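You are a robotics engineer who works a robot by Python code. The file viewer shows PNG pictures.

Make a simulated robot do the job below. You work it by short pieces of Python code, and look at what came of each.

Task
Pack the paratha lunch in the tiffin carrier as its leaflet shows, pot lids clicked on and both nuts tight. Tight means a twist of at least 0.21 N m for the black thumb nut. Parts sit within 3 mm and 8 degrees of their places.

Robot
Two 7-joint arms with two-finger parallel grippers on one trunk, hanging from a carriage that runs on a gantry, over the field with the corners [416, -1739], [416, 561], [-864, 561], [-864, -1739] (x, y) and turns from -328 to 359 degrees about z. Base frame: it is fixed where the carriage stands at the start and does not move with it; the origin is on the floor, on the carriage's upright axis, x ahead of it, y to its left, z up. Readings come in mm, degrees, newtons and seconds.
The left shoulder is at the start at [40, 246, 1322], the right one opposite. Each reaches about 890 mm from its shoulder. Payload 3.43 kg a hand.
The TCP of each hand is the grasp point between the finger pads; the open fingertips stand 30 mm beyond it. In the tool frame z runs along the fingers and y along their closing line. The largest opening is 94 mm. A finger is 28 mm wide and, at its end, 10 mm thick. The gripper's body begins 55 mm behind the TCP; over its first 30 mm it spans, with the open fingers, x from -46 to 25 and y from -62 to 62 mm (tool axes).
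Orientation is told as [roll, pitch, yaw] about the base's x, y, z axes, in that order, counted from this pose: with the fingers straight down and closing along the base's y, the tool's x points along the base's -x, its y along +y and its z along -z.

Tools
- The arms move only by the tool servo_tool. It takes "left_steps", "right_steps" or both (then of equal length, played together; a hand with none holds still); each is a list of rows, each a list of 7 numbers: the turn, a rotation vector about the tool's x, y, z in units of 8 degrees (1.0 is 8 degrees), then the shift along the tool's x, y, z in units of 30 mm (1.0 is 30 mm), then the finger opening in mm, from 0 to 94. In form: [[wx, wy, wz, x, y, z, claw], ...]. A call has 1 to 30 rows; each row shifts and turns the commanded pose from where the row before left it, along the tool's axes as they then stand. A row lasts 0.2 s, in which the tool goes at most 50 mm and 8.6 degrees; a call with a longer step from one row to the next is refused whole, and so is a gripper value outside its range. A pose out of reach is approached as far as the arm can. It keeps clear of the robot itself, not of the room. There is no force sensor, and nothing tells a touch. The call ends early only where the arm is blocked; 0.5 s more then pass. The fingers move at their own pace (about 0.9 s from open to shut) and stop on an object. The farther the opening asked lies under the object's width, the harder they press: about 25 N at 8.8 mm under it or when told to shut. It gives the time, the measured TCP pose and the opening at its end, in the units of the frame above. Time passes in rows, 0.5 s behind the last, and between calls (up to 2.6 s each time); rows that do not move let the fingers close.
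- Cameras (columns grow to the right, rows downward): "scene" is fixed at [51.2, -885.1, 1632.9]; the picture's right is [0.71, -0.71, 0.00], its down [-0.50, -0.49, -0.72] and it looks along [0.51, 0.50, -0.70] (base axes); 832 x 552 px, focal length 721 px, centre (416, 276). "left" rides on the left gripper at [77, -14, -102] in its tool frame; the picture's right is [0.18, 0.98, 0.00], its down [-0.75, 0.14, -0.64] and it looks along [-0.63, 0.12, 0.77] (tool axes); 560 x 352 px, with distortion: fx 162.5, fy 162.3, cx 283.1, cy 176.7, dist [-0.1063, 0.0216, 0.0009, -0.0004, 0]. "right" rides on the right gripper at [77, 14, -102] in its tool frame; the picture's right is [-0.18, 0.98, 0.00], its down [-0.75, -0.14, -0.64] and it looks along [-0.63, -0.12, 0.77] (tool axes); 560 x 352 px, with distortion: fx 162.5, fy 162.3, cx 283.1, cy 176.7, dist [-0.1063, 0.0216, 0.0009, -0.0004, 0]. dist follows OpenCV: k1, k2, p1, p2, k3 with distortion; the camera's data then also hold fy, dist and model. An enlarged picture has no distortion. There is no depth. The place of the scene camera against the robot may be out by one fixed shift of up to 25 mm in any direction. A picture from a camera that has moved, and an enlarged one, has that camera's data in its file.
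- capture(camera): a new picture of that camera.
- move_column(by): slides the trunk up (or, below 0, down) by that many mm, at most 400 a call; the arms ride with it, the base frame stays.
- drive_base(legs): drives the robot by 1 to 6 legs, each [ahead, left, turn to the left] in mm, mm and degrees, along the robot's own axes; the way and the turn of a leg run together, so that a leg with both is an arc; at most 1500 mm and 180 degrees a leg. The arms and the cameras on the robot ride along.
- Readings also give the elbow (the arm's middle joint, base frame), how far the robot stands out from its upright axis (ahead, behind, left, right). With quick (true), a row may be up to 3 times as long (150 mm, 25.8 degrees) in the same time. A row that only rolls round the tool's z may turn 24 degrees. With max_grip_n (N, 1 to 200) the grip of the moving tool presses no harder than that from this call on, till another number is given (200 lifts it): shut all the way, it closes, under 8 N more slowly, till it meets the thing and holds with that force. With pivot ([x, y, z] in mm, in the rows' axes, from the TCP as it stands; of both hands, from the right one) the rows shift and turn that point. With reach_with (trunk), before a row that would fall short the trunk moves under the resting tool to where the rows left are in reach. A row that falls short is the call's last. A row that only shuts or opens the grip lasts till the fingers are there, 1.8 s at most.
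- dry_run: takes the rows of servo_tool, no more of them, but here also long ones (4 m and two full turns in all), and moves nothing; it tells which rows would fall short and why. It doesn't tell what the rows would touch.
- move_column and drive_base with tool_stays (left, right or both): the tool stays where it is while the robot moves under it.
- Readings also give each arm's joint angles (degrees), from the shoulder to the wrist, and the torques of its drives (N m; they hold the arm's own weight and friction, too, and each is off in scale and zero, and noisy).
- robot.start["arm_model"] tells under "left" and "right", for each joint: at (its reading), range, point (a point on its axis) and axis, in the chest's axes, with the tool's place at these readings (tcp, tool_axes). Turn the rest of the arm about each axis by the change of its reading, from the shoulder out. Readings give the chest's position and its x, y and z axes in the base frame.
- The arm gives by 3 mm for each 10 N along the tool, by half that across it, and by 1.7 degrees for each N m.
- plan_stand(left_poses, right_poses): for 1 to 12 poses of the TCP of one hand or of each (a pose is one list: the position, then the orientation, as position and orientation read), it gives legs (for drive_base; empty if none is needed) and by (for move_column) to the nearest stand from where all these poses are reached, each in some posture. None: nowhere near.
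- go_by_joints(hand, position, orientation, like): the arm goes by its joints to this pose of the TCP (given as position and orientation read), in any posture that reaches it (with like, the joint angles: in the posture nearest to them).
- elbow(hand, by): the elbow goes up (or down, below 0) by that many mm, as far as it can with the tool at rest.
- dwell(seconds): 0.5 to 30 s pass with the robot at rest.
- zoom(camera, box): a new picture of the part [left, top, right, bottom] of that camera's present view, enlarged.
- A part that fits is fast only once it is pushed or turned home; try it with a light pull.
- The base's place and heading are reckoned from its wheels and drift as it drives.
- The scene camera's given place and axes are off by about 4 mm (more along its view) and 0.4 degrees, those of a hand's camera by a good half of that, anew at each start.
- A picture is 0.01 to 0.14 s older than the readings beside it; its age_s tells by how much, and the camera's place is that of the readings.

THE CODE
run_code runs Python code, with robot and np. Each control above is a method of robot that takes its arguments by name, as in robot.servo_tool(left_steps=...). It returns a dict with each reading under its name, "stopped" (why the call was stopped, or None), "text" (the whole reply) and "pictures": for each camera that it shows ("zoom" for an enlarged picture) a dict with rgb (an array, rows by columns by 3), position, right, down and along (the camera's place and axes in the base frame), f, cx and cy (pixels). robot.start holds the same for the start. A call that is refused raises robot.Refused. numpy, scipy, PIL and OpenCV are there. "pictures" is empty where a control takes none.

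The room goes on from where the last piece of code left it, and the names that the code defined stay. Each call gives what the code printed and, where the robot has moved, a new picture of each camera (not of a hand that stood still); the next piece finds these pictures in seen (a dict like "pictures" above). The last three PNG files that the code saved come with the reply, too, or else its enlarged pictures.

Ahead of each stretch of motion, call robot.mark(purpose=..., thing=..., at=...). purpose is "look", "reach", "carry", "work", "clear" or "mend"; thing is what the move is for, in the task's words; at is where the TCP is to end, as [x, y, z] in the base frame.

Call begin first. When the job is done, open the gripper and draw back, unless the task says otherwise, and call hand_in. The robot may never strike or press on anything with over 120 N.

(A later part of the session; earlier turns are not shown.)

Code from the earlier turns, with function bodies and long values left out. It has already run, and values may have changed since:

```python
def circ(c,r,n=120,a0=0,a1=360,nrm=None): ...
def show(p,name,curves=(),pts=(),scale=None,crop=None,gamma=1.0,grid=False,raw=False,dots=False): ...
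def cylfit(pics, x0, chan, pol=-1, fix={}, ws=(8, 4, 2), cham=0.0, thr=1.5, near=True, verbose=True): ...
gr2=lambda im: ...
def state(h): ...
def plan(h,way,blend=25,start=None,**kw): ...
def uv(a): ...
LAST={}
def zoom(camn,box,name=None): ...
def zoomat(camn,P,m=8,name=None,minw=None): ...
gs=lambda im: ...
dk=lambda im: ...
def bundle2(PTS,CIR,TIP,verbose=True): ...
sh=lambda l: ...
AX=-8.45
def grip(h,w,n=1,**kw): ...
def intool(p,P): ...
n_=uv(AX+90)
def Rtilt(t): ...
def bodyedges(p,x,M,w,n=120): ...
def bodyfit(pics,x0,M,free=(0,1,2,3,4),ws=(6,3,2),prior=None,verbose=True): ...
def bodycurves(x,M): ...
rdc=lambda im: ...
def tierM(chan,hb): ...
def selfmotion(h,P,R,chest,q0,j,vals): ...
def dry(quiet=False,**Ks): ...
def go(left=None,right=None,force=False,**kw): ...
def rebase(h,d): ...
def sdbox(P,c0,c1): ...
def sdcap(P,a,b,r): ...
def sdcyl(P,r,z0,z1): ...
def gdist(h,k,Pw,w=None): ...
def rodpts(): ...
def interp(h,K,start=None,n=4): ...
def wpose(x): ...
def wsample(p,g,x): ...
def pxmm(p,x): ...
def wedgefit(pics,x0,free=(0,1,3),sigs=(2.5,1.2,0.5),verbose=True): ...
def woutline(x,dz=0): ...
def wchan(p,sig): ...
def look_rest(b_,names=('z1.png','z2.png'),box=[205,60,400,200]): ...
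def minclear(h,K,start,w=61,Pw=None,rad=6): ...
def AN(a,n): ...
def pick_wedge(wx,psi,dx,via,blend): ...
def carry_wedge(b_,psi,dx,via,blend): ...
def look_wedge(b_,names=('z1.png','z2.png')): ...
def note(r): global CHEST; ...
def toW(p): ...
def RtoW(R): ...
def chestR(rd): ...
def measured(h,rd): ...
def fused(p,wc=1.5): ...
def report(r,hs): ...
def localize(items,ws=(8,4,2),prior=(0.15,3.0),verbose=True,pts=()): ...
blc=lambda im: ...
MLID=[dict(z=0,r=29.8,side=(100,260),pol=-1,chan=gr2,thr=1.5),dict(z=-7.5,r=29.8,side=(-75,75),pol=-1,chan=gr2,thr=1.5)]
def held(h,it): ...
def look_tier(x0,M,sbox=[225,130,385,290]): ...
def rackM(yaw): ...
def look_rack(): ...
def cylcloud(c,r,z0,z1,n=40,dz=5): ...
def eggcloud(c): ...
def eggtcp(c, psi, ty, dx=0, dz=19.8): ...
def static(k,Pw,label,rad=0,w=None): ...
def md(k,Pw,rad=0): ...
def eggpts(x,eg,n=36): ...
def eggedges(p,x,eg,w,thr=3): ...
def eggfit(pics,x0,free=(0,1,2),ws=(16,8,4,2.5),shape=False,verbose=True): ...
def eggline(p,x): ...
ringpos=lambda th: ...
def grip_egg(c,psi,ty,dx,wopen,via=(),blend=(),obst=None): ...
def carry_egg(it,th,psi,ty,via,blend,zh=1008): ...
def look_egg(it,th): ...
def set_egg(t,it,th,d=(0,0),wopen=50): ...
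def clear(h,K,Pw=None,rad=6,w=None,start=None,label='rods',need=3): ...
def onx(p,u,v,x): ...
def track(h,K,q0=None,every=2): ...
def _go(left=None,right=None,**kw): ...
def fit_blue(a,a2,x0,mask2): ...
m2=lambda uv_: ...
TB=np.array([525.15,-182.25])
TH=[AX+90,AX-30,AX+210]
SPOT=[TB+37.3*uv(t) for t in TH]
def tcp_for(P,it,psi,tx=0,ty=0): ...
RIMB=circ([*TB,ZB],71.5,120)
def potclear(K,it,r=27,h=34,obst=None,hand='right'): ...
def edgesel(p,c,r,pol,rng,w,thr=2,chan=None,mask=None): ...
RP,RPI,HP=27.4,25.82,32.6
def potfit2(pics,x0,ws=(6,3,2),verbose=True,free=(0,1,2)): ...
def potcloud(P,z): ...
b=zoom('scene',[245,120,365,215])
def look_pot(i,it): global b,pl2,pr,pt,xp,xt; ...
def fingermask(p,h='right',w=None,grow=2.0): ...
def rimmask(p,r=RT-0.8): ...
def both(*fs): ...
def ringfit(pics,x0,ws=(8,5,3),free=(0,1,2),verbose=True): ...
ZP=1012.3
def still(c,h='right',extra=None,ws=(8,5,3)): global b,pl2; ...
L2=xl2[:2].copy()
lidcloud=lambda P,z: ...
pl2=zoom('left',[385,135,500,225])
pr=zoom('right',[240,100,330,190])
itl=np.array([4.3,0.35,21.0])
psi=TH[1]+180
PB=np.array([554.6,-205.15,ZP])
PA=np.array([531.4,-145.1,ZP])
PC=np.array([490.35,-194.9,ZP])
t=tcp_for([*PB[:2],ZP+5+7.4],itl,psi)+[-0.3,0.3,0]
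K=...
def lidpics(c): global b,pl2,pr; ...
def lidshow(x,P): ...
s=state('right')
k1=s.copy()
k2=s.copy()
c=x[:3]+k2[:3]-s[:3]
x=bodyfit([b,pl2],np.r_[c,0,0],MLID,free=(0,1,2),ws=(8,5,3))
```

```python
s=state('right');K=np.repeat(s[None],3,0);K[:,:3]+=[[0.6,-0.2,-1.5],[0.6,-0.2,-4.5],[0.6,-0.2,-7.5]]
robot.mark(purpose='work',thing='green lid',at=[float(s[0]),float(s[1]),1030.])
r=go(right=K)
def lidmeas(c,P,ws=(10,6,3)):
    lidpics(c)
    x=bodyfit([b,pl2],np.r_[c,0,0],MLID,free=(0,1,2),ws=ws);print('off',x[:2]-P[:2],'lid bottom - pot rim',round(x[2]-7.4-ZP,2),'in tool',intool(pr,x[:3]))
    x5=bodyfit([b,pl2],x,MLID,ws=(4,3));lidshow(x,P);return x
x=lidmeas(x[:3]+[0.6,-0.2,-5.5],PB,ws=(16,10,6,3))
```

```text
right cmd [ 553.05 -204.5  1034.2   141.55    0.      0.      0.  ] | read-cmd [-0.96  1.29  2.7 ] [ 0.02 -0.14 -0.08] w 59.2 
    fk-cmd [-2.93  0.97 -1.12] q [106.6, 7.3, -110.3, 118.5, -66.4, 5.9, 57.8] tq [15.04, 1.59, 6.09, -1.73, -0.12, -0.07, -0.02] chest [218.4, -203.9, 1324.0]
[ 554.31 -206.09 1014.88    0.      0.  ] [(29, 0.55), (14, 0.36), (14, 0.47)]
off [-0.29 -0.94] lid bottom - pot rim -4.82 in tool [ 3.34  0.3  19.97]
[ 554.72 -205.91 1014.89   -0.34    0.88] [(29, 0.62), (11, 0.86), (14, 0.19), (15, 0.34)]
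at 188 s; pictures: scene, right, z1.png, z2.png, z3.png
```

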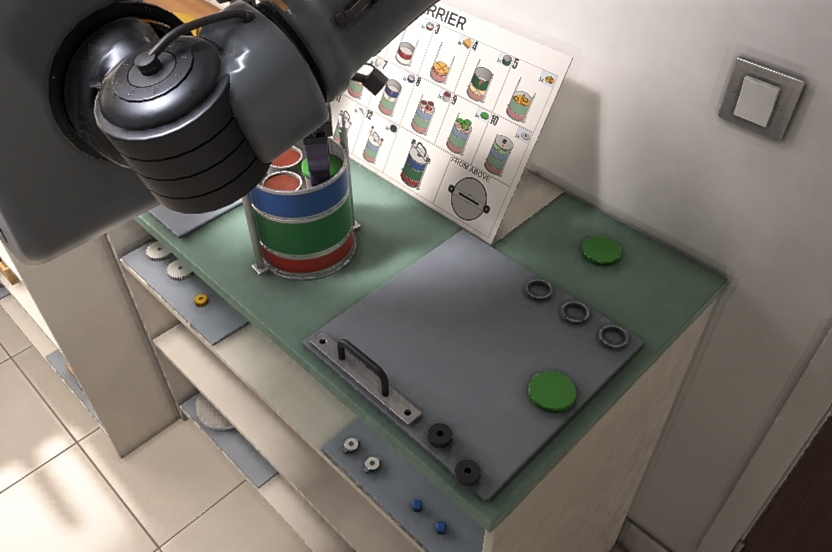

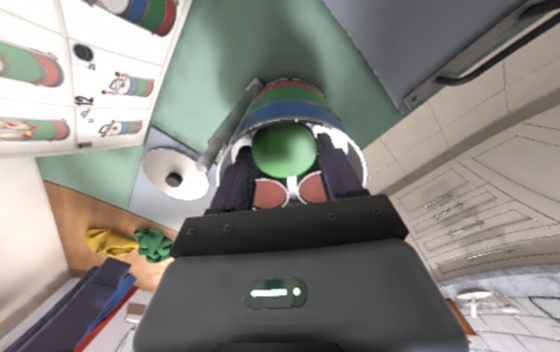

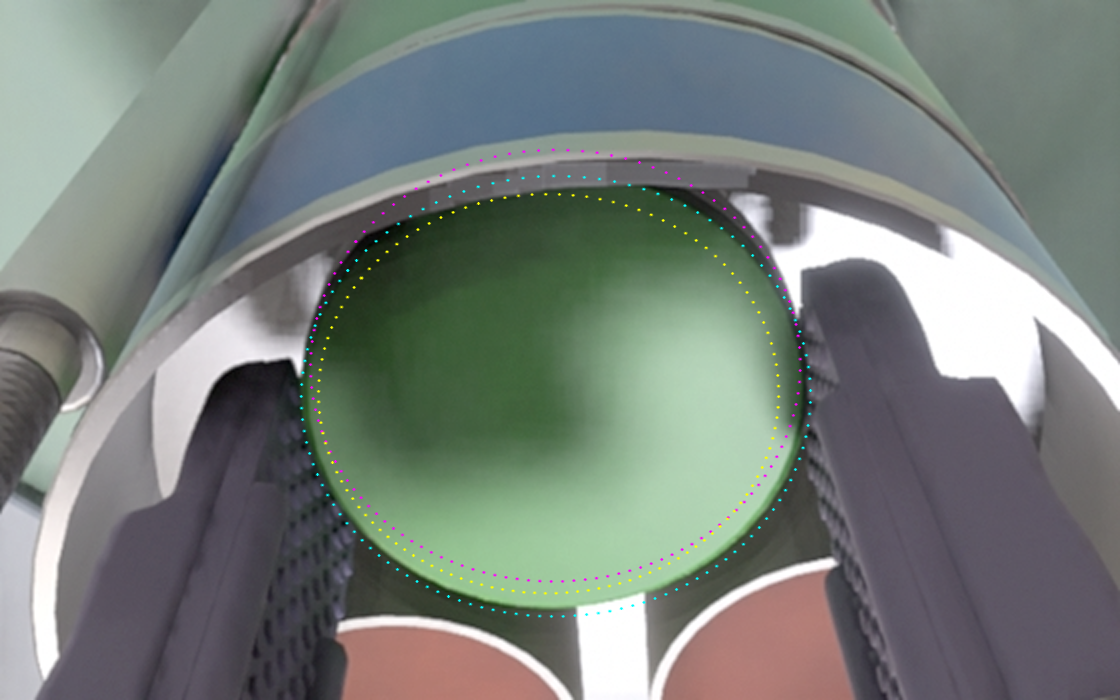

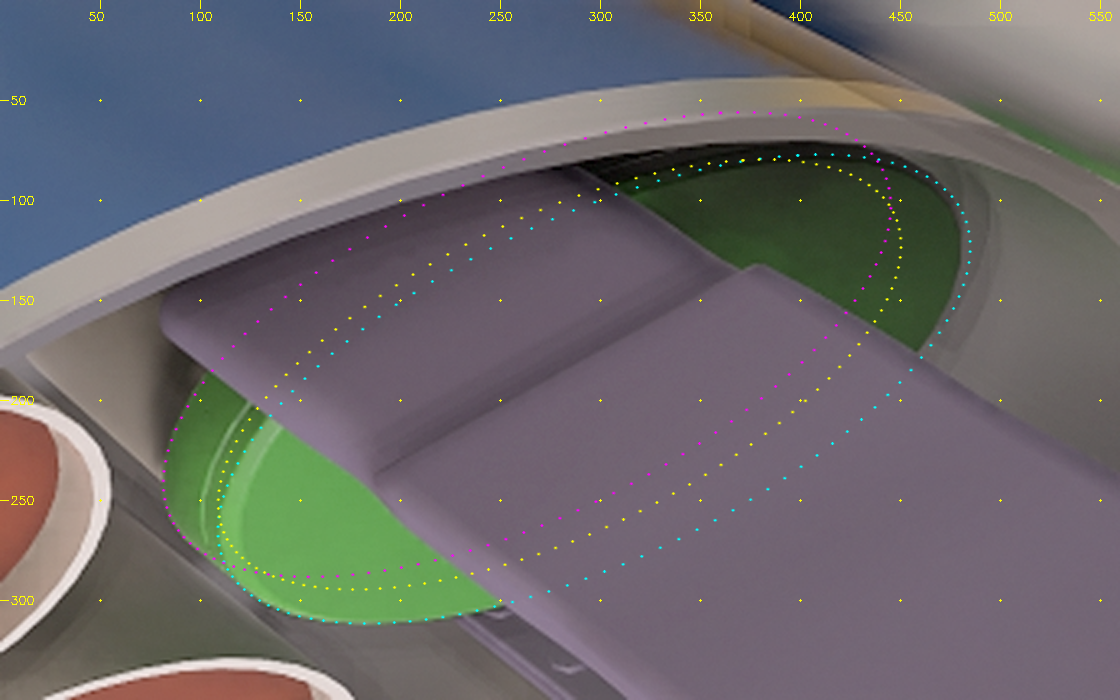

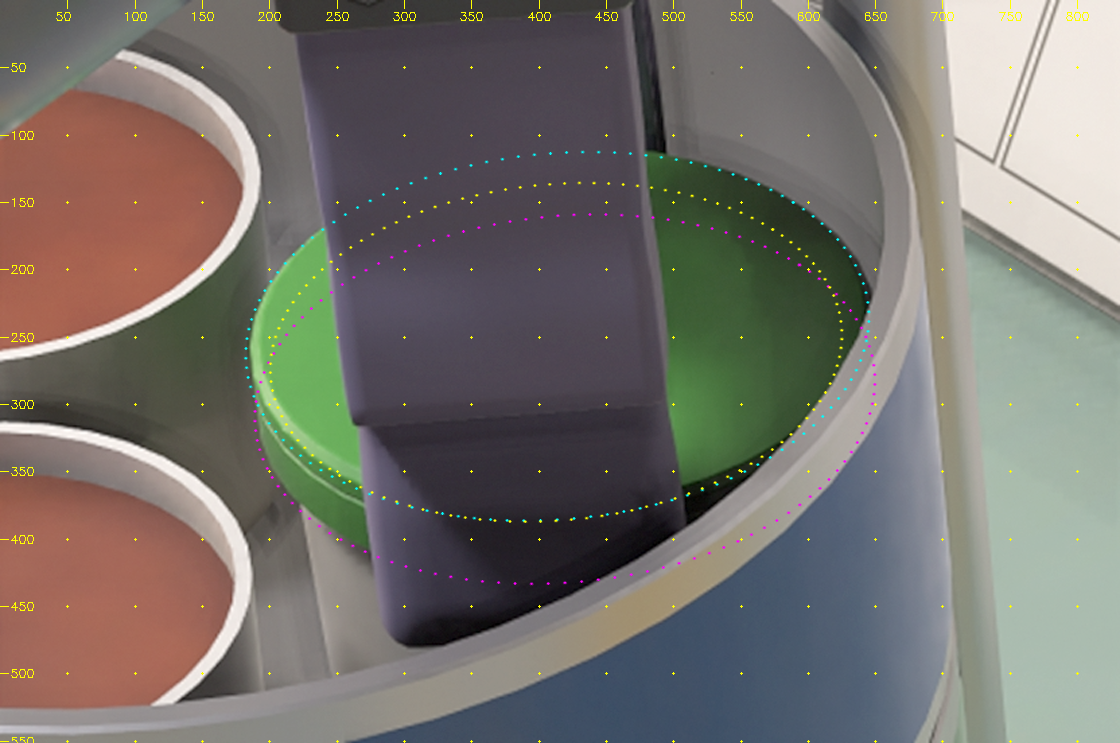

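```python
s0=state('right');K=np.repeat(s0[None],3,0);K[:,:3]+=[[0,0.3,-2.5],[0,0.3,-5],[0,0.3,-6.5]]
r=go(right=K)
x=lidmeas(x[:3],PB,ws=(10,6,3))
```

```text
right cmd [ 553.05 -204.2  1027.7   141.55    0.      0.      0.  ] | read-cmd [-0.66 -0.01  6.5 ] [-0.06 -0.08  0.02] w 59.1 
    fk-cmd [-2.31  0.48  4.06] q [106.4, 7.1, -110.4, 118.1, -66.5, 6.0, 57.6] tq [12.03, 1.09, 3.63, -3.34, 0.28, -0.87, -0.05] chest [218.4, -204.3, 1324.1]
[ 554.6  -205.78 1014.65    0.      0.  ] [(26, 0.35), (10, 2.36), (23, 0.63), (14, 0.53)]
off [-0.   -0.63] lid bottom - pot rim -5.05 in tool [ 2.95  0.2  16.82]
[ 554.82 -205.65 1014.68   -0.14    0.59] [(26, 0.75), (10, 0.54), (23, 0.42), (14, 0.28)]
at 189 s; pictures: scene, z1.png, z2.png, z3.png
```

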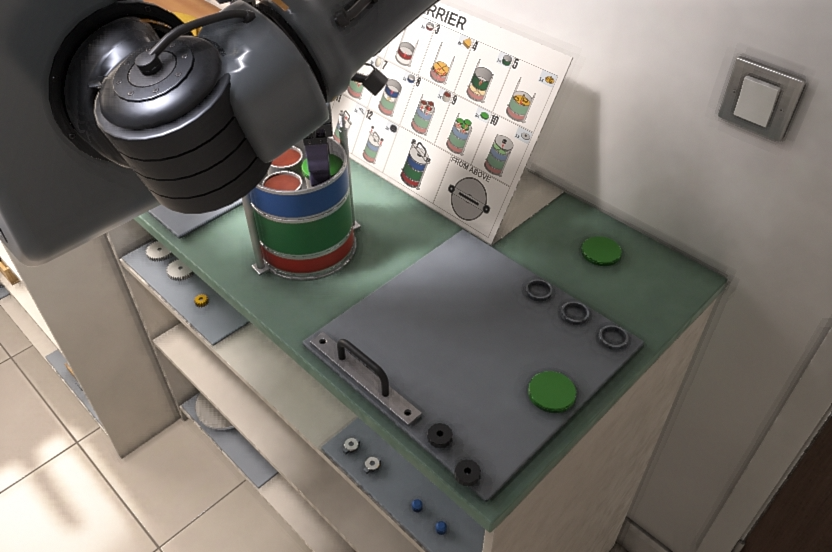

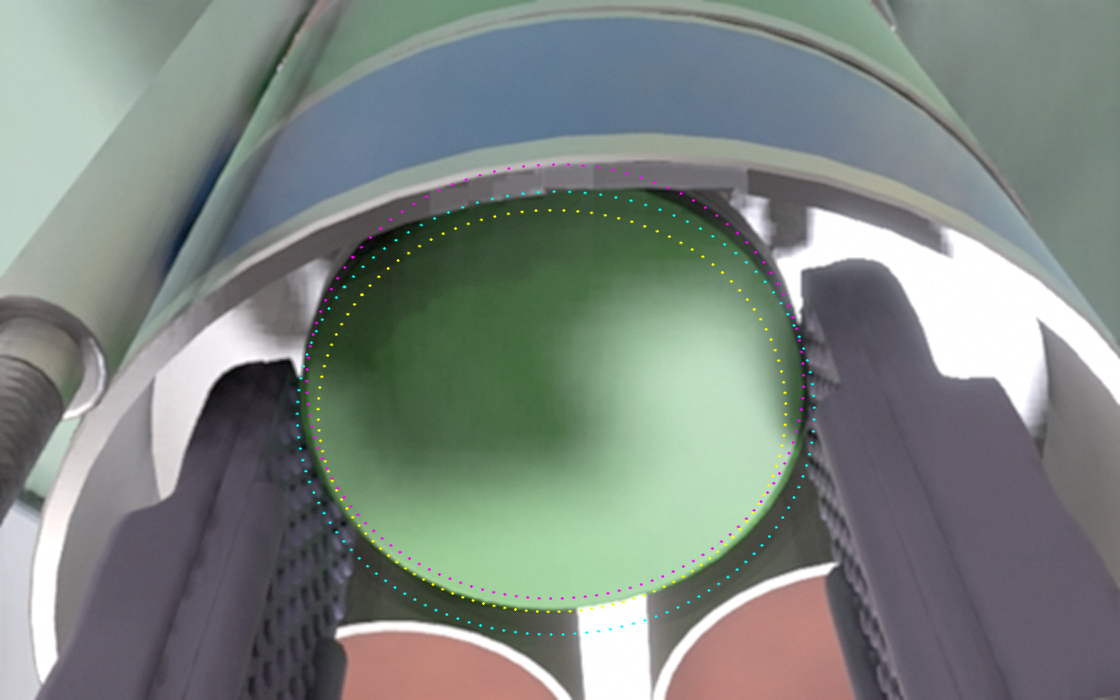

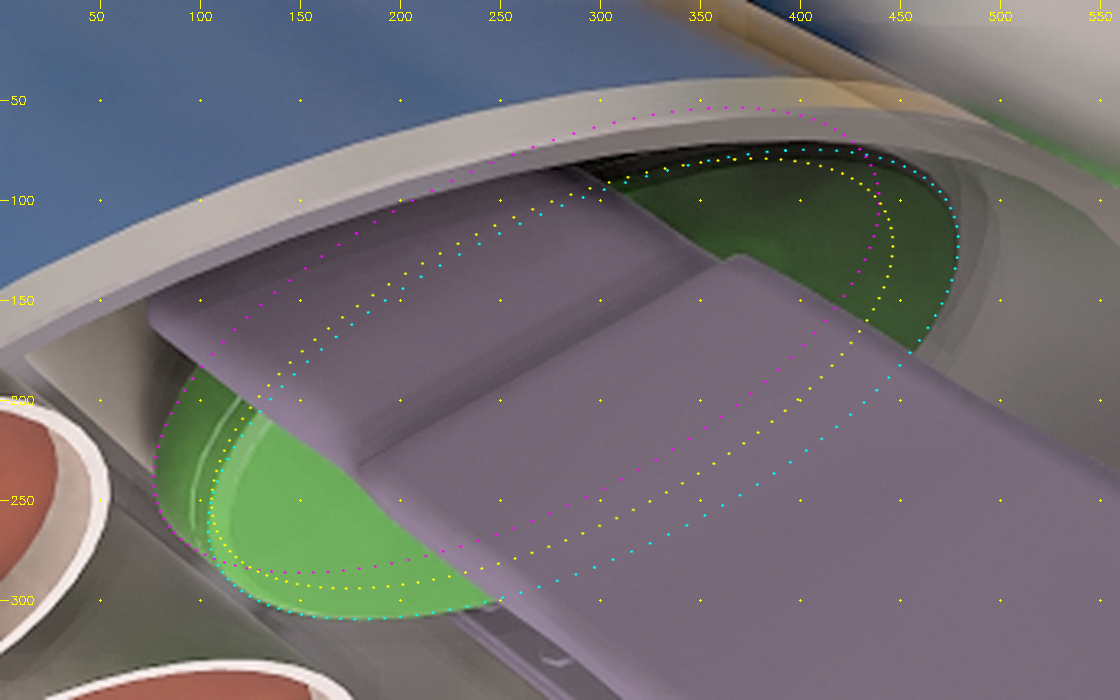

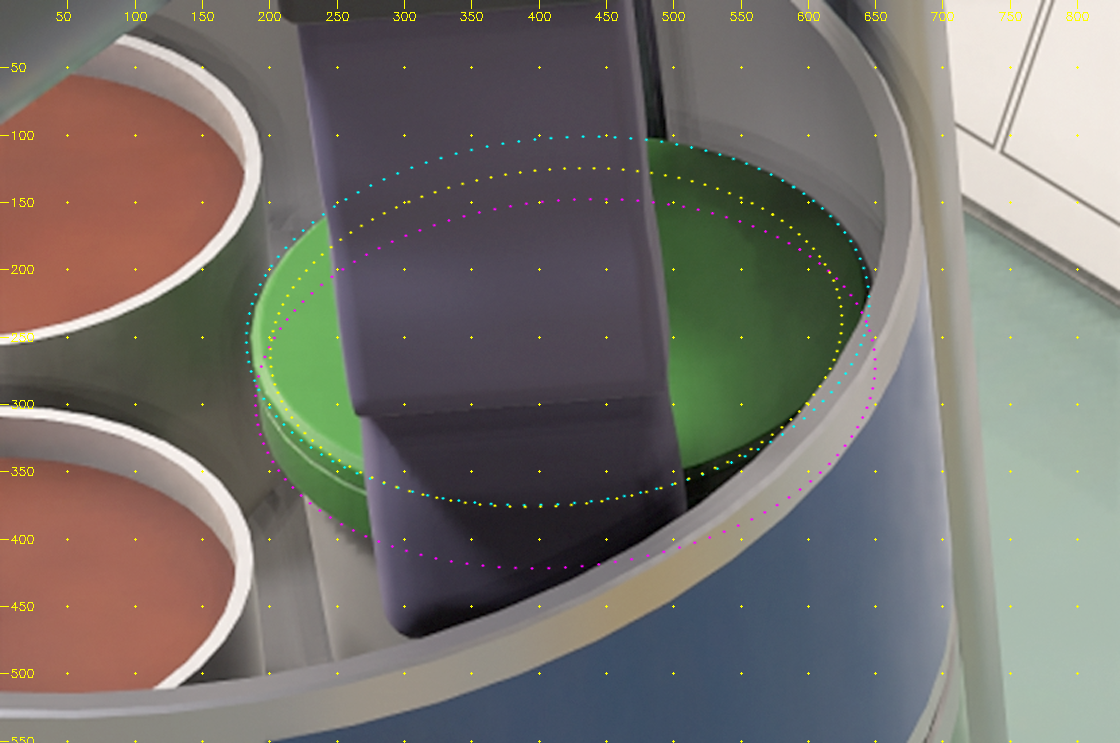

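```python
K=np.repeat(s0[None],4,0);K[:,:3]+=[[0,0.3,-2],[0,0.3,3],[0,0.3,7.5],[0,0.3,10]]
r=go(right=K)
x=lidmeas(x[:3]+[0,0,9],PB,ws=(16,10,6,3))
```

```text
right cmd [ 553.05 -204.2  1044.2   141.55    0.      0.      0.  ] | read-cmd [-0.76  1.39  1.1 ] [ 0.02 -0.14  0.02] w 59.3 
    fk-cmd [-1.7   1.84 -1.65] q [107.4, 7.6, -109.2, 118.6, -67.1, 7.1, 57.9] tq [15.93, 2.43, 7.41, -1.96, -0.15, 0.09, 0.0] chest [218.4, -203.9, 1323.9]
[ 555.55 -204.81 1024.99    0.      0.  ] [(30, 0.61), (13, 1.31), (23, 1.53), (22, 0.23)]
off [0.95 0.34] lid bottom - pot rim 5.29 in tool [ 3.6  -0.62 19.28]
[ 555.55 -204.58 1025.18    0.01    0.46] [(23, 0.3), (11, 0.59), (23, 0.39), (22, 0.19)]
at 190 s; pictures: scene, right, z1.png, z2.png, z3.png
```

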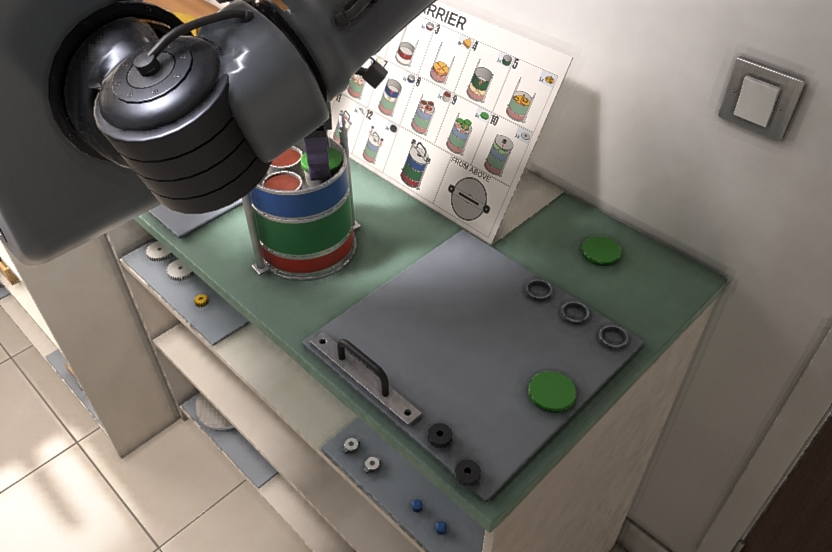

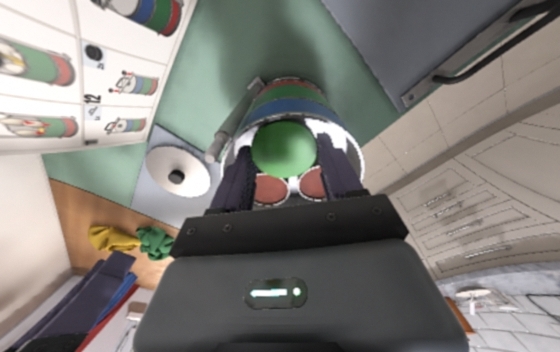

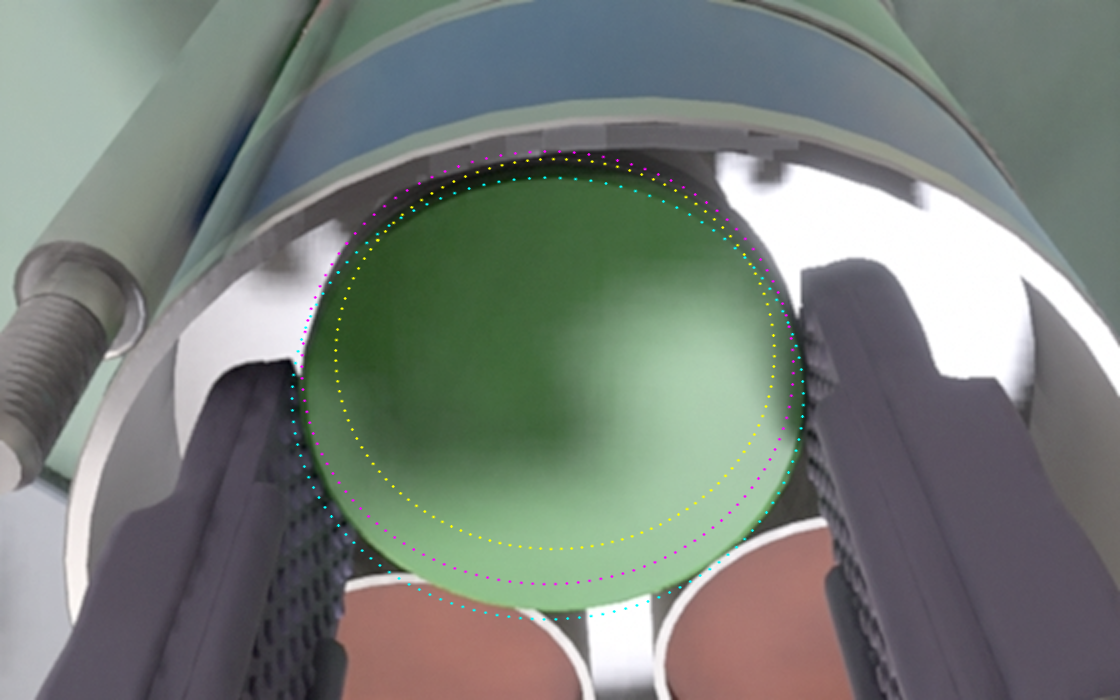

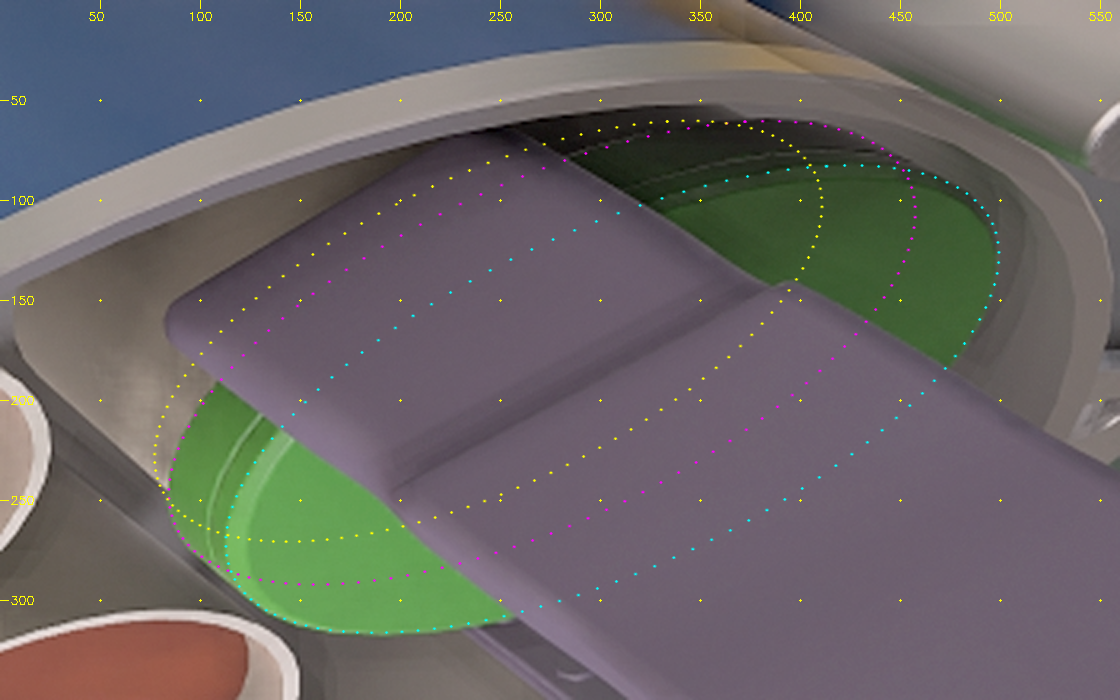

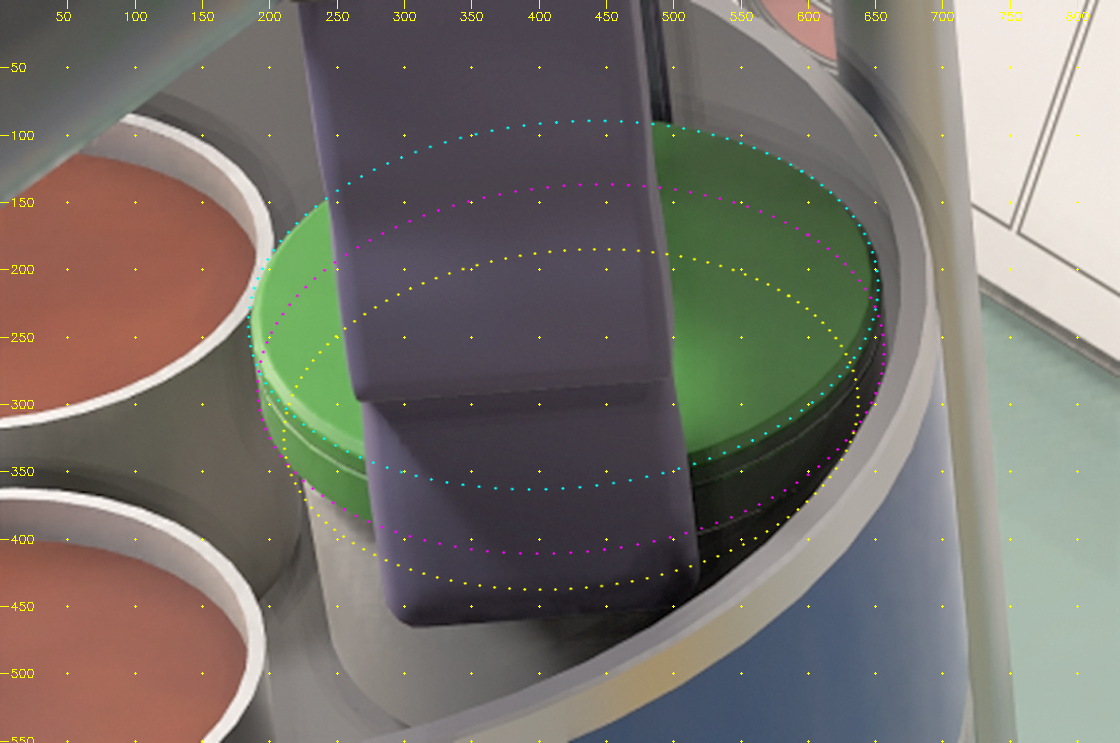

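```python
K=np.repeat(s0[None],3,0);K[:,:3]+=[[-0.2,0.4,6],[-0.2,0.4,2],[-0.2,0.4,-0.2]]
robot.mark(purpose='carry',thing='sauce pot with green lid',at=[float(s0[0]),float(s0[1]),1034.])
r=go(right=K)
x=lidmeas(np.r_[PB[:2],1014.8],np.r_[SPOT[1],ZP],ws=(10,6,3));LB=x.copy()
```

```text
right cmd [ 552.85 -204.1  1034.    141.55    0.      0.      0.  ] | read-cmd [ 0.44  1.49 -0.2 ] [ 0.02 -0.14  0.02] w 59.3 
    fk-cmd [-1.83  0.71 -2.27] q [106.2, 7.3, -110.2, 118.2, -66.7, 5.7, 57.5] tq [15.42, 1.42, 6.61, -2.15, -0.13, 0.02, 0.02] chest [218.4, -203.9, 1324.0]
[ 555.38 -205.08 1014.78    0.      0.  ] [(29, 0.97), (10, 2.01), (24, 0.65), (15, 0.16)]
off [1.02 0.36] lid bottom - pot rim -4.92 in tool [ 3.37 -0.33 18.79]
[ 555.55 -205.03 1014.78   -0.14    0.47] [(29, 1.16), (10, 0.56), (24, 0.74), (15, 0.32)]
at 191 s; pictures: scene, right, z1.png, z2.png, z3.png
```

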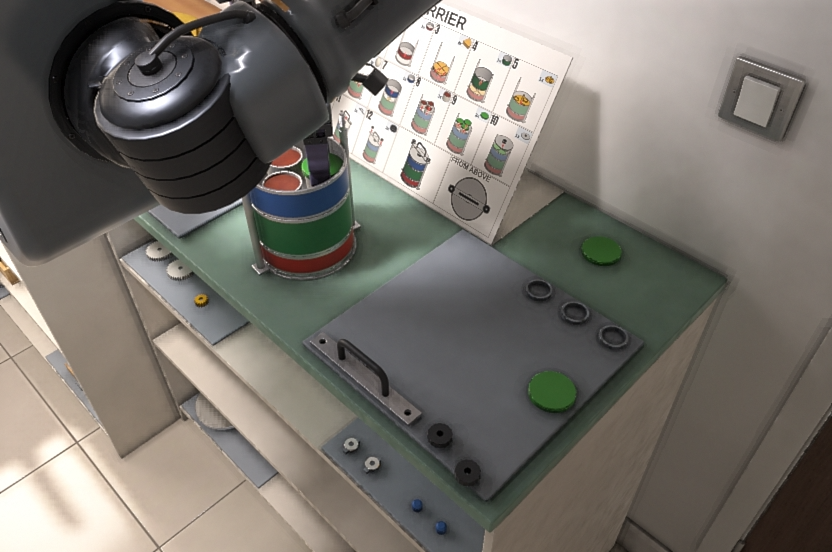

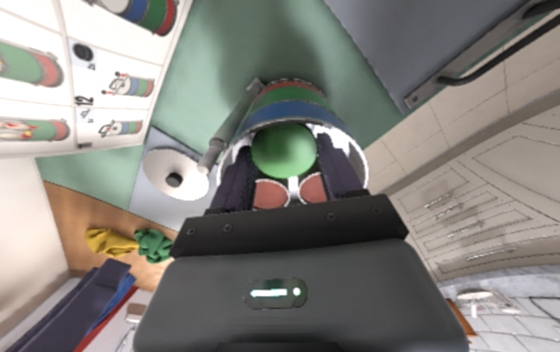

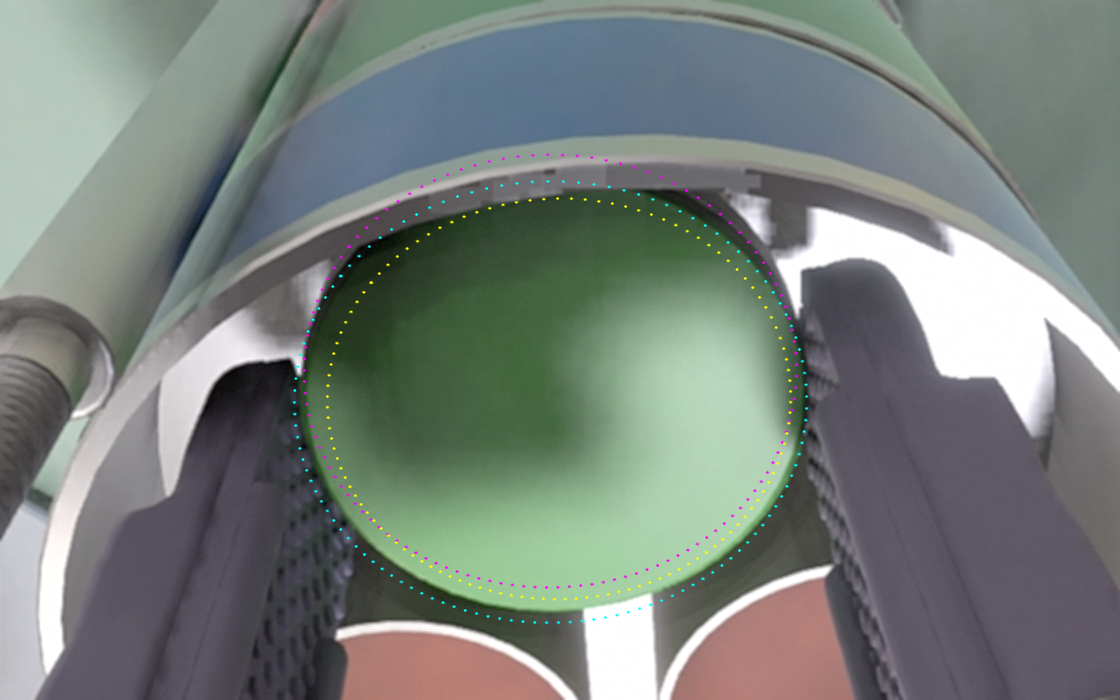

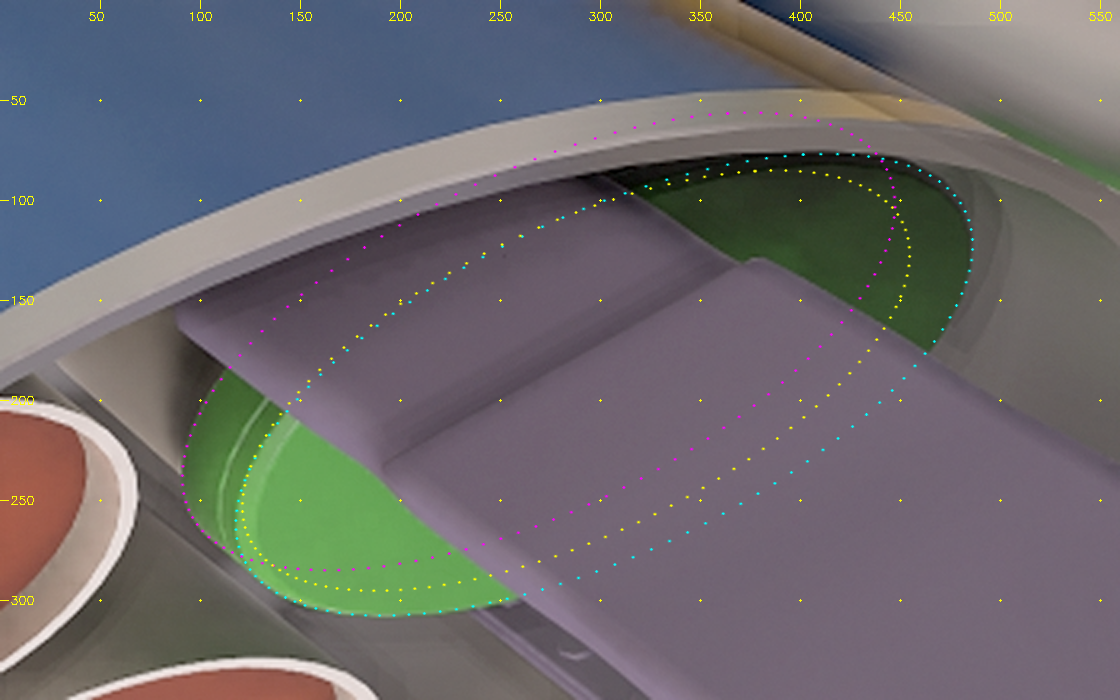

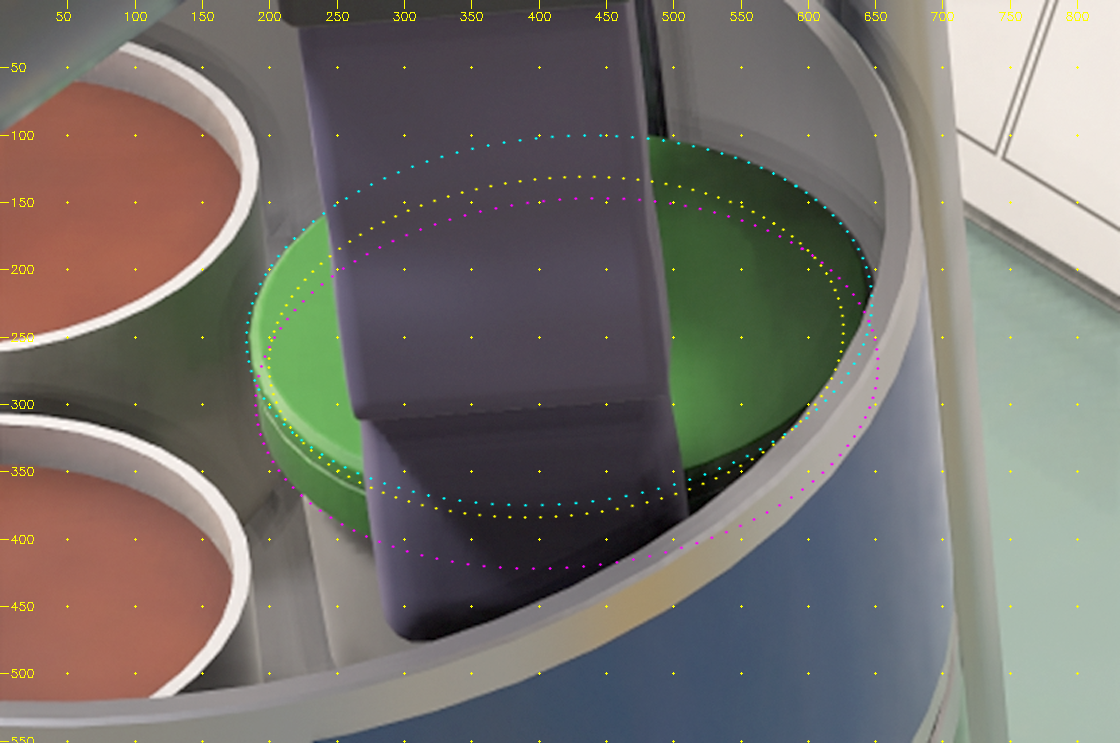

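```python
s=state('right');k1=s.copy();k1[:3]+=[-1.4,-0.9,0.4]
r=go(right=k1[None])
x=lidmeas(LB[:3]+[-1.2,-0.8,0],np.r_[SPOT[1],ZP],ws=(8,5,3));LB=x.copy()
assert np.linalg.norm(x[:2]-SPOT[1]+[0.5,0.6])<1.2
s=state('right');k2=s.copy();k2[6]=65
g=L2-3.8*uv(198)+[0,-1.0]
K=plan('right',[(k2[0],k2[1],1076,psi,65),(*(TB-100*n_+35*uv(AX)),1080,150,68),(*(g+[4,36]),985,192,72),(*g,950,198,72),(*g,904,198,72)],blend=[22,50,30,15],v=44,acc=10,v1=3,start=k2)
clear('right',K,start=k2);clear('right',K,RIMB,1.7,label='rim',start=k2,need=1);clear('right',K,lidcloud(L2,878.5),0,label='lid2',start=k2);track('right',K,every=3)
robot.mark(purpose='clear',thing='green lid',at=[float(k2[0]),float(k2[1]),1076.])
r=grip('right',65)
robot.mark(purpose='reach',thing='green lid',at=[float(g[0]),float(g[1]),899.])
r=go(right=K)
pr=zoom('right',[240,104,330,194]);xl=cylfit([pr],[*L2,878.5,29.8,871.1],gr2,fix={2:878.5,3:29.8,4:871.1});print(intool(pr,xl[:3]))
xl_=cylfit([pr],xl,gr2,fix={3:29.8});print(intool(pr,xl_[:3]))
show(pr,'z1.png',[circ(xl[:3],29.8),circ([*xl[:2],871.1],29.8)],dots=True,gamma=0.7)
bl=zoomat('scene',circ([*L2,880],55),m=4);show(bl,'z2.png',gamma=0.7,grid=50)
pl2=zoom('left',[385,135,500,225]);show(pl2,'z3.png',[circ(P,RP) for P in (PA,PC)]+[circ(LB[:3],29.8)],dots=True,gamma=0.7)
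```

```text
right cmd [ 551.45 -205.   1034.4   141.55    0.      0.      0.  ] | read-cmd [0.24 1.39 0.7 ] [ 0.02 -0.14  0.02] w 59.3 
    fk-cmd [-1.72  0.73 -1.86] q [106.3, 7.5, -110.1, 118.6, -66.7, 5.7, 57.8] tq [15.21, 1.97, 7.2, -1.97, -0.13, -0.02, 0.01] chest [218.4, -203.9, 1323.9]
[ 553.96 -206.37 1015.54    0.      0.  ] [(29, 0.84), (10, 1.56), (24, 0.7), (14, 0.13)]
off [-0.4  -0.93] lid bottom - pot rim -4.16 in tool [ 3.32 -0.45 18.76]
[ 554.08 -206.29 1015.56   -0.05    0.39] [(28, 0.94), (10, 0.56), (23, 0.64), (14, 0.22)]
clearance to rods [('finger', (9.5, 2)), ('tip', (12.1, 2)), ('slide', (21.9, 0))]
clearance to rim [('tip', (2.2, 1)), ('finger', (5.8, 0)), ('slide', (63.6, 0))]
clearance to lid2 [('tip', (5.3, 15)), ('finger', (22.9, 15)), ('slide', (80.5, 15))]
[551, -205, 1047, 142] [113, 6, -114, 120, -60, 10, 60] 0 24
[547, -276, 1078, 149] [119, 19, -115, 130, -62, 12, 49] 0 14
[553, -399, 1045, 165] [115, 42, -121, 136, -67, 3, 14] 0 8
[563, -521, 1008, 182] [109, 66, -123, 131, -73, -4, -30] 0 11
[565, -625, 954, 197] [87, 81, -107, 118, -72, -10, -71] 0 12
[564, -630, 904, 198] [72, 79, -99, 112, -66, -13, -77] 0 18
[564, -630, 904, 198] [72, 79, -99, 112, -66, -13, -77] 0 18
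right cmd [ 551.45 -205.   1034.4   141.55    0.      0.     65.  ] | read-cmd [0.14 1.39 0.6 ] [ 0.02 -0.14  0.02] w 65.1 
    fk-cmd [-1.72  0.73 -1.76] q [106.3, 7.5, -110.1, 118.6, -66.7, 5.7, 57.8] tq [15.74, 2.18, 6.74, -2.05, -0.08, 0.04, 0.03] chest [218.4, -203.9, 1324.0]
right cmd [ 564.02 -630.11  904.    198.      0.      0.     72.  ] | read-cmd [0.14 2.18 0.8 ] [ 0.22 -0.03 -0.13] w 71.9 
    fk-cmd [ 2.17  0.46 -1.62] q [94.6, 76.6, -125.3, 113.4, -60.8, -10.6, -74.3] tq [10.01, -0.35, 6.5, 0.81, -0.01, -0.05, -0.07] chest [221.7, -203.9, 1320.6]
[ 562.82 -630.79  878.5    29.8   871.1 ] 0.5 61
[-2.45  1.17 25.38]
[ 561.36 -631.61  876.33   29.8   868.14] 0.26 102
[-4.1   1.51 27.55]
at 197 s; pictures: scene, right, z1.png, z2.png, z3.png
```

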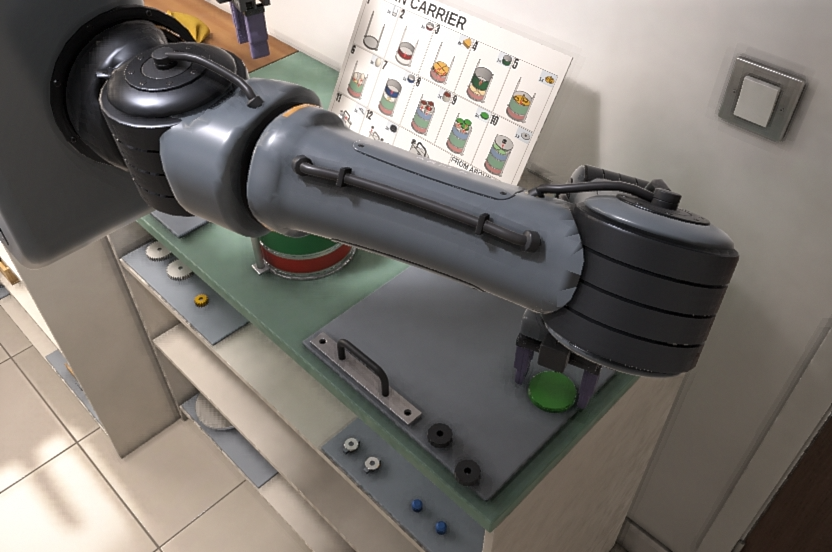

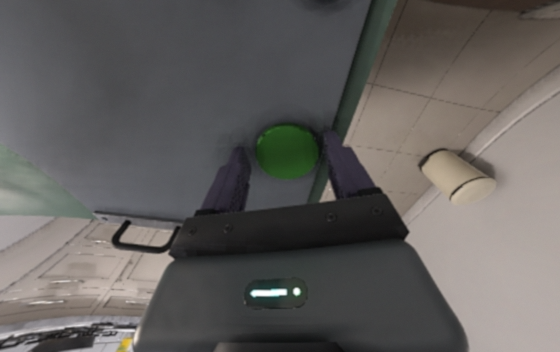

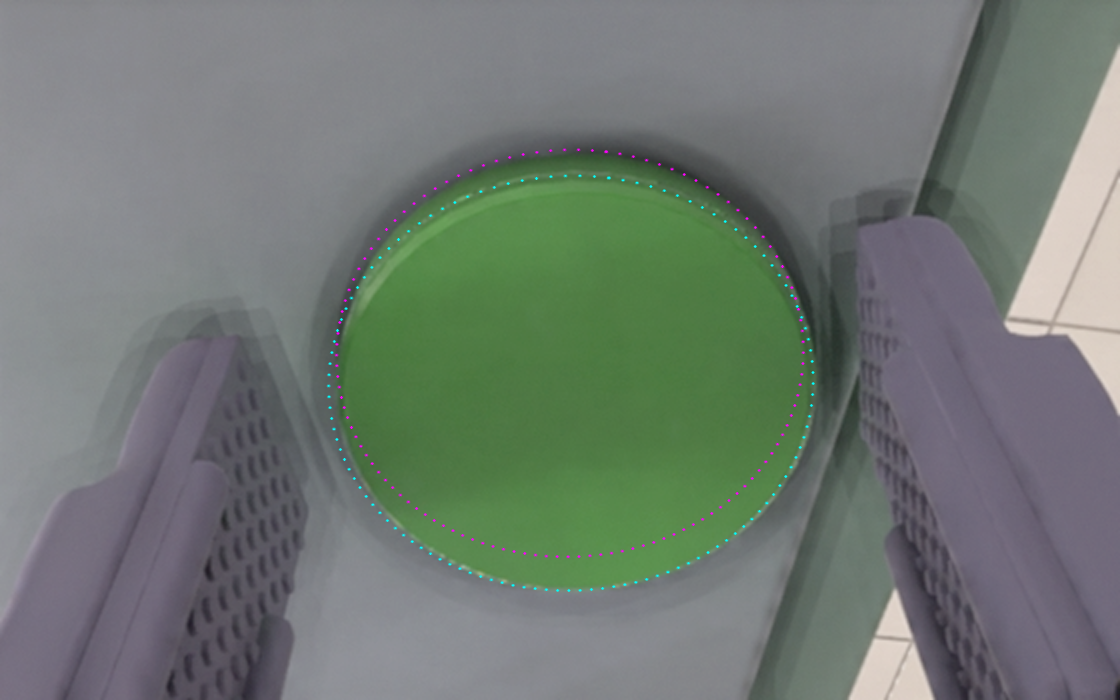

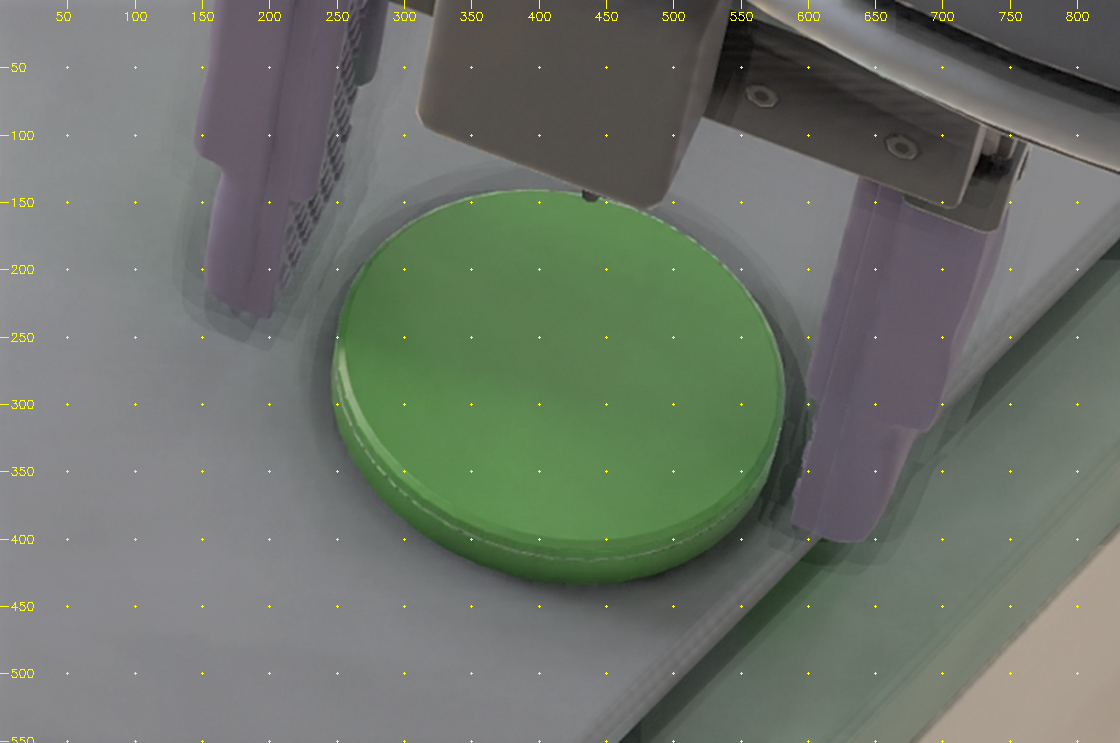

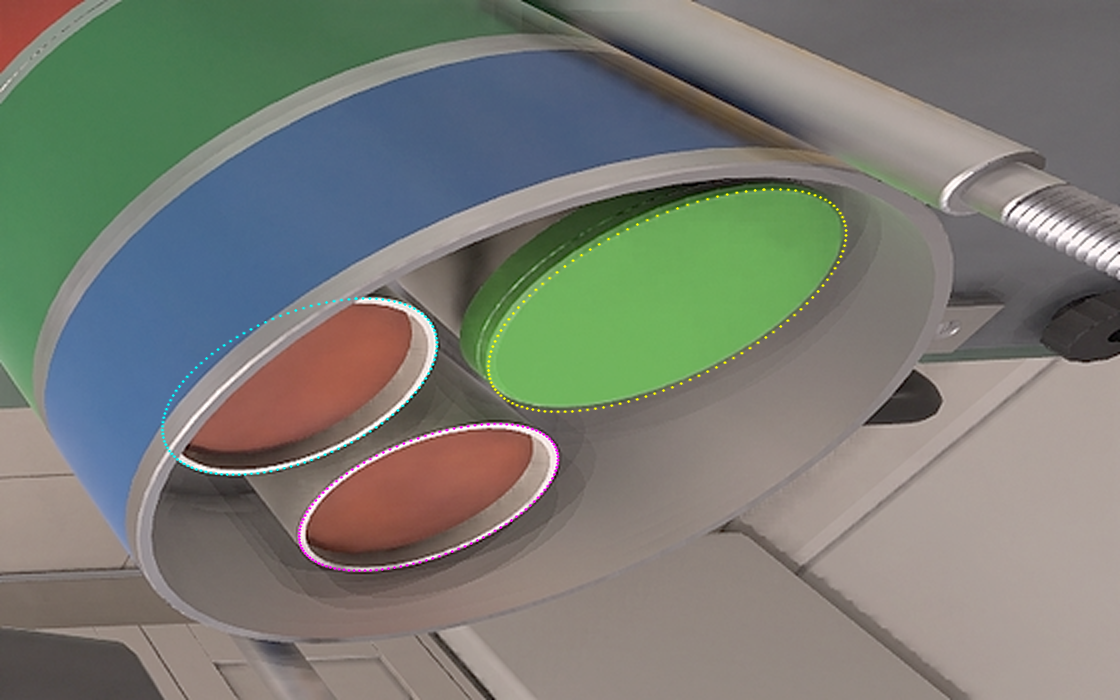

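```python
s=state('right');k1=s.copy();k1[:2]+=1.1*uv(288);k1[2]-=3;k1[6]=70;k2=k1.copy();k2[2]-=2.1;k2[6]=66
r=go(right=np.array([k1,k2]),max_grip_n=200)
r=grip('right',0)
pr=zoom('right',[240,104,330,194]);xl=cylfit([pr],[*L2+[2,-1],878.5,29.8,871.1],gr2,fix={2:878.5,3:29.8,4:871.1});print(intool(pr,xl[:3]))
xl_=cylfit([pr],xl,gr2,fix={3:29.8});it_=intool(pr,xl_[:3]);print(it_)
assert 58.5<LAST['right_width']<60 and 20.5<it_[2]<23.5
itl=np.array([it_[0]-0.3,0.0,it_[2]-1.8]);psi=TH[2]
t=tcp_for([*PC[:2],ZP+5+7.4],itl,psi)+[1.6,0.2,0];print(t)
s=state('right')
K=plan('right',[(s[0]+6,s[1]+8,955,198,0),(598,-350,1070,psi,0),(*(t[:2]+45*uv(-50)),1076,psi,0),(t[0],t[1],1076,psi,0),(*t,psi,0)],blend=[40,50,30,22],v=44,acc=9,v0=7,v1=3)
clear('right',K,w=60);clear('right',K,RIMB,1.7,w=60,label='rim');clear('right',K,lidcloud(LB[:2],1016),0,w=60,label='lidB')
assert potclear(K,itl,29.8,7.5)>4
track('right',K,every=3)
robot.mark(purpose='carry',thing='green lid',at=[float(t[0]),float(t[1]),1035.])
r=go(right=K)
x=lidmeas(held('right',itl),PC,ws=(16,10,6,3))
```

```text
right cmd [ 564.36 -631.15  898.9   198.      0.      0.     66.  ] | read-cmd [ 0.5   0.13 -0.4 ] [ 0.22 -0.03 -0.13] w 66.1 
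    fk-cmd [ 2.17  0.07 -2.24] q [93.8, 76.2, -125.5, 112.6, -59.8, -10.7, -74.8] tq [10.33, -0.69, 6.42, 0.9, -0.03, 0.04, 0.02] chest [221.6, -203.9, 1320.6]
right cmd [ 564.36 -631.15  898.9   198.      0.      0.      0.  ] | read-cmd [ 0.5   0.13 -0.4 ] [ 0.22 -0.03 -0.13] w 58.9 
    fk-cmd [ 2.17  0.07 -2.24] q [93.8, 76.2, -125.5, 112.6, -59.8, -10.7, -74.8] tq [10.54, -0.93, 6.24, 0.73, -0.07, 0.06, 0.0] chest [221.6, -203.9, 1320.6]
[ 562.45 -632.47  878.5    29.8   871.1 ] 0.62 71
[-2.97  0.56 19.63]
[ 561.93 -632.42  877.04   29.8   869.89] 0.28 99
[-3.46  0.35 21.09]
[ 495.45 -193.32 1043.99]
clearance to rods [('tip', (21.4, 16)), ('finger', (21.4, 16)), ('slide', (30.0, 16))]
clearance to rim [('tip', (8.4, 16)), ('finger', (13.5, 16)), ('slide', (70.1, 16))]
clearance to lidB [('tip', (5.8, 16)), ('finger', (25.7, 16)), ('slide', (83.0, 16))]
load clearance 6.3 [ 492. -195. 1032.]
[566, -630, 910, 198] [75, 79, -101, 114, -67, -13, -76] 0 17
[574, -582, 972, 199] [98, 75, -115, 122, -74, -8, -63] 0 10
[586, -465, 1021, 200] [112, 54, -123, 130, -70, 0, -38] 0 14
[589, -347, 1067, 201] [118, 32, -119, 128, -65, 10, -19] 0 16
[530, -237, 1075, 202] [119, 12, -112, 129, -60, 12, 3] 0 15
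[495, -193, 1051, 202] [115, 2, -111, 127, -60, 9, 12] 0 17
[495, -193, 1044, 202] [114, 2, -111, 127, -60, 8, 11] 0 17
right cmd [ 495.45 -193.32 1043.99  201.55    0.      0.      0.  ] | read-cmd [-0.75  1.83  1.51] [ 0.3  -0.21 -0.18] w 58.9 
    fk-cmd [-1.51  2.1   0.12] q [106.6, 3.5, -106.0, 125.9, -68.2, 4.6, 9.4] tq [13.96, 2.66, 6.49, -1.13, -0.06, -0.03, 0.02] chest [219.9, -203.7, 1325.2]
[ 490.33 -192.83 1024.43    0.      0.  ] [(19, 0.29), (1, 2.43), (19, 1.5), (34, 0.75)]
off [-0.02  2.07] lid bottom - pot rim 4.73 in tool [-4.86 -0.71 20.02]
[ 490.34 -192.54 1024.84   -0.13    1.39] [(18, 0.48), (37, 0.25), (34, 0.4)]
at 203 s; pictures: scene, right, z1.png, z2.png, z3.png
```

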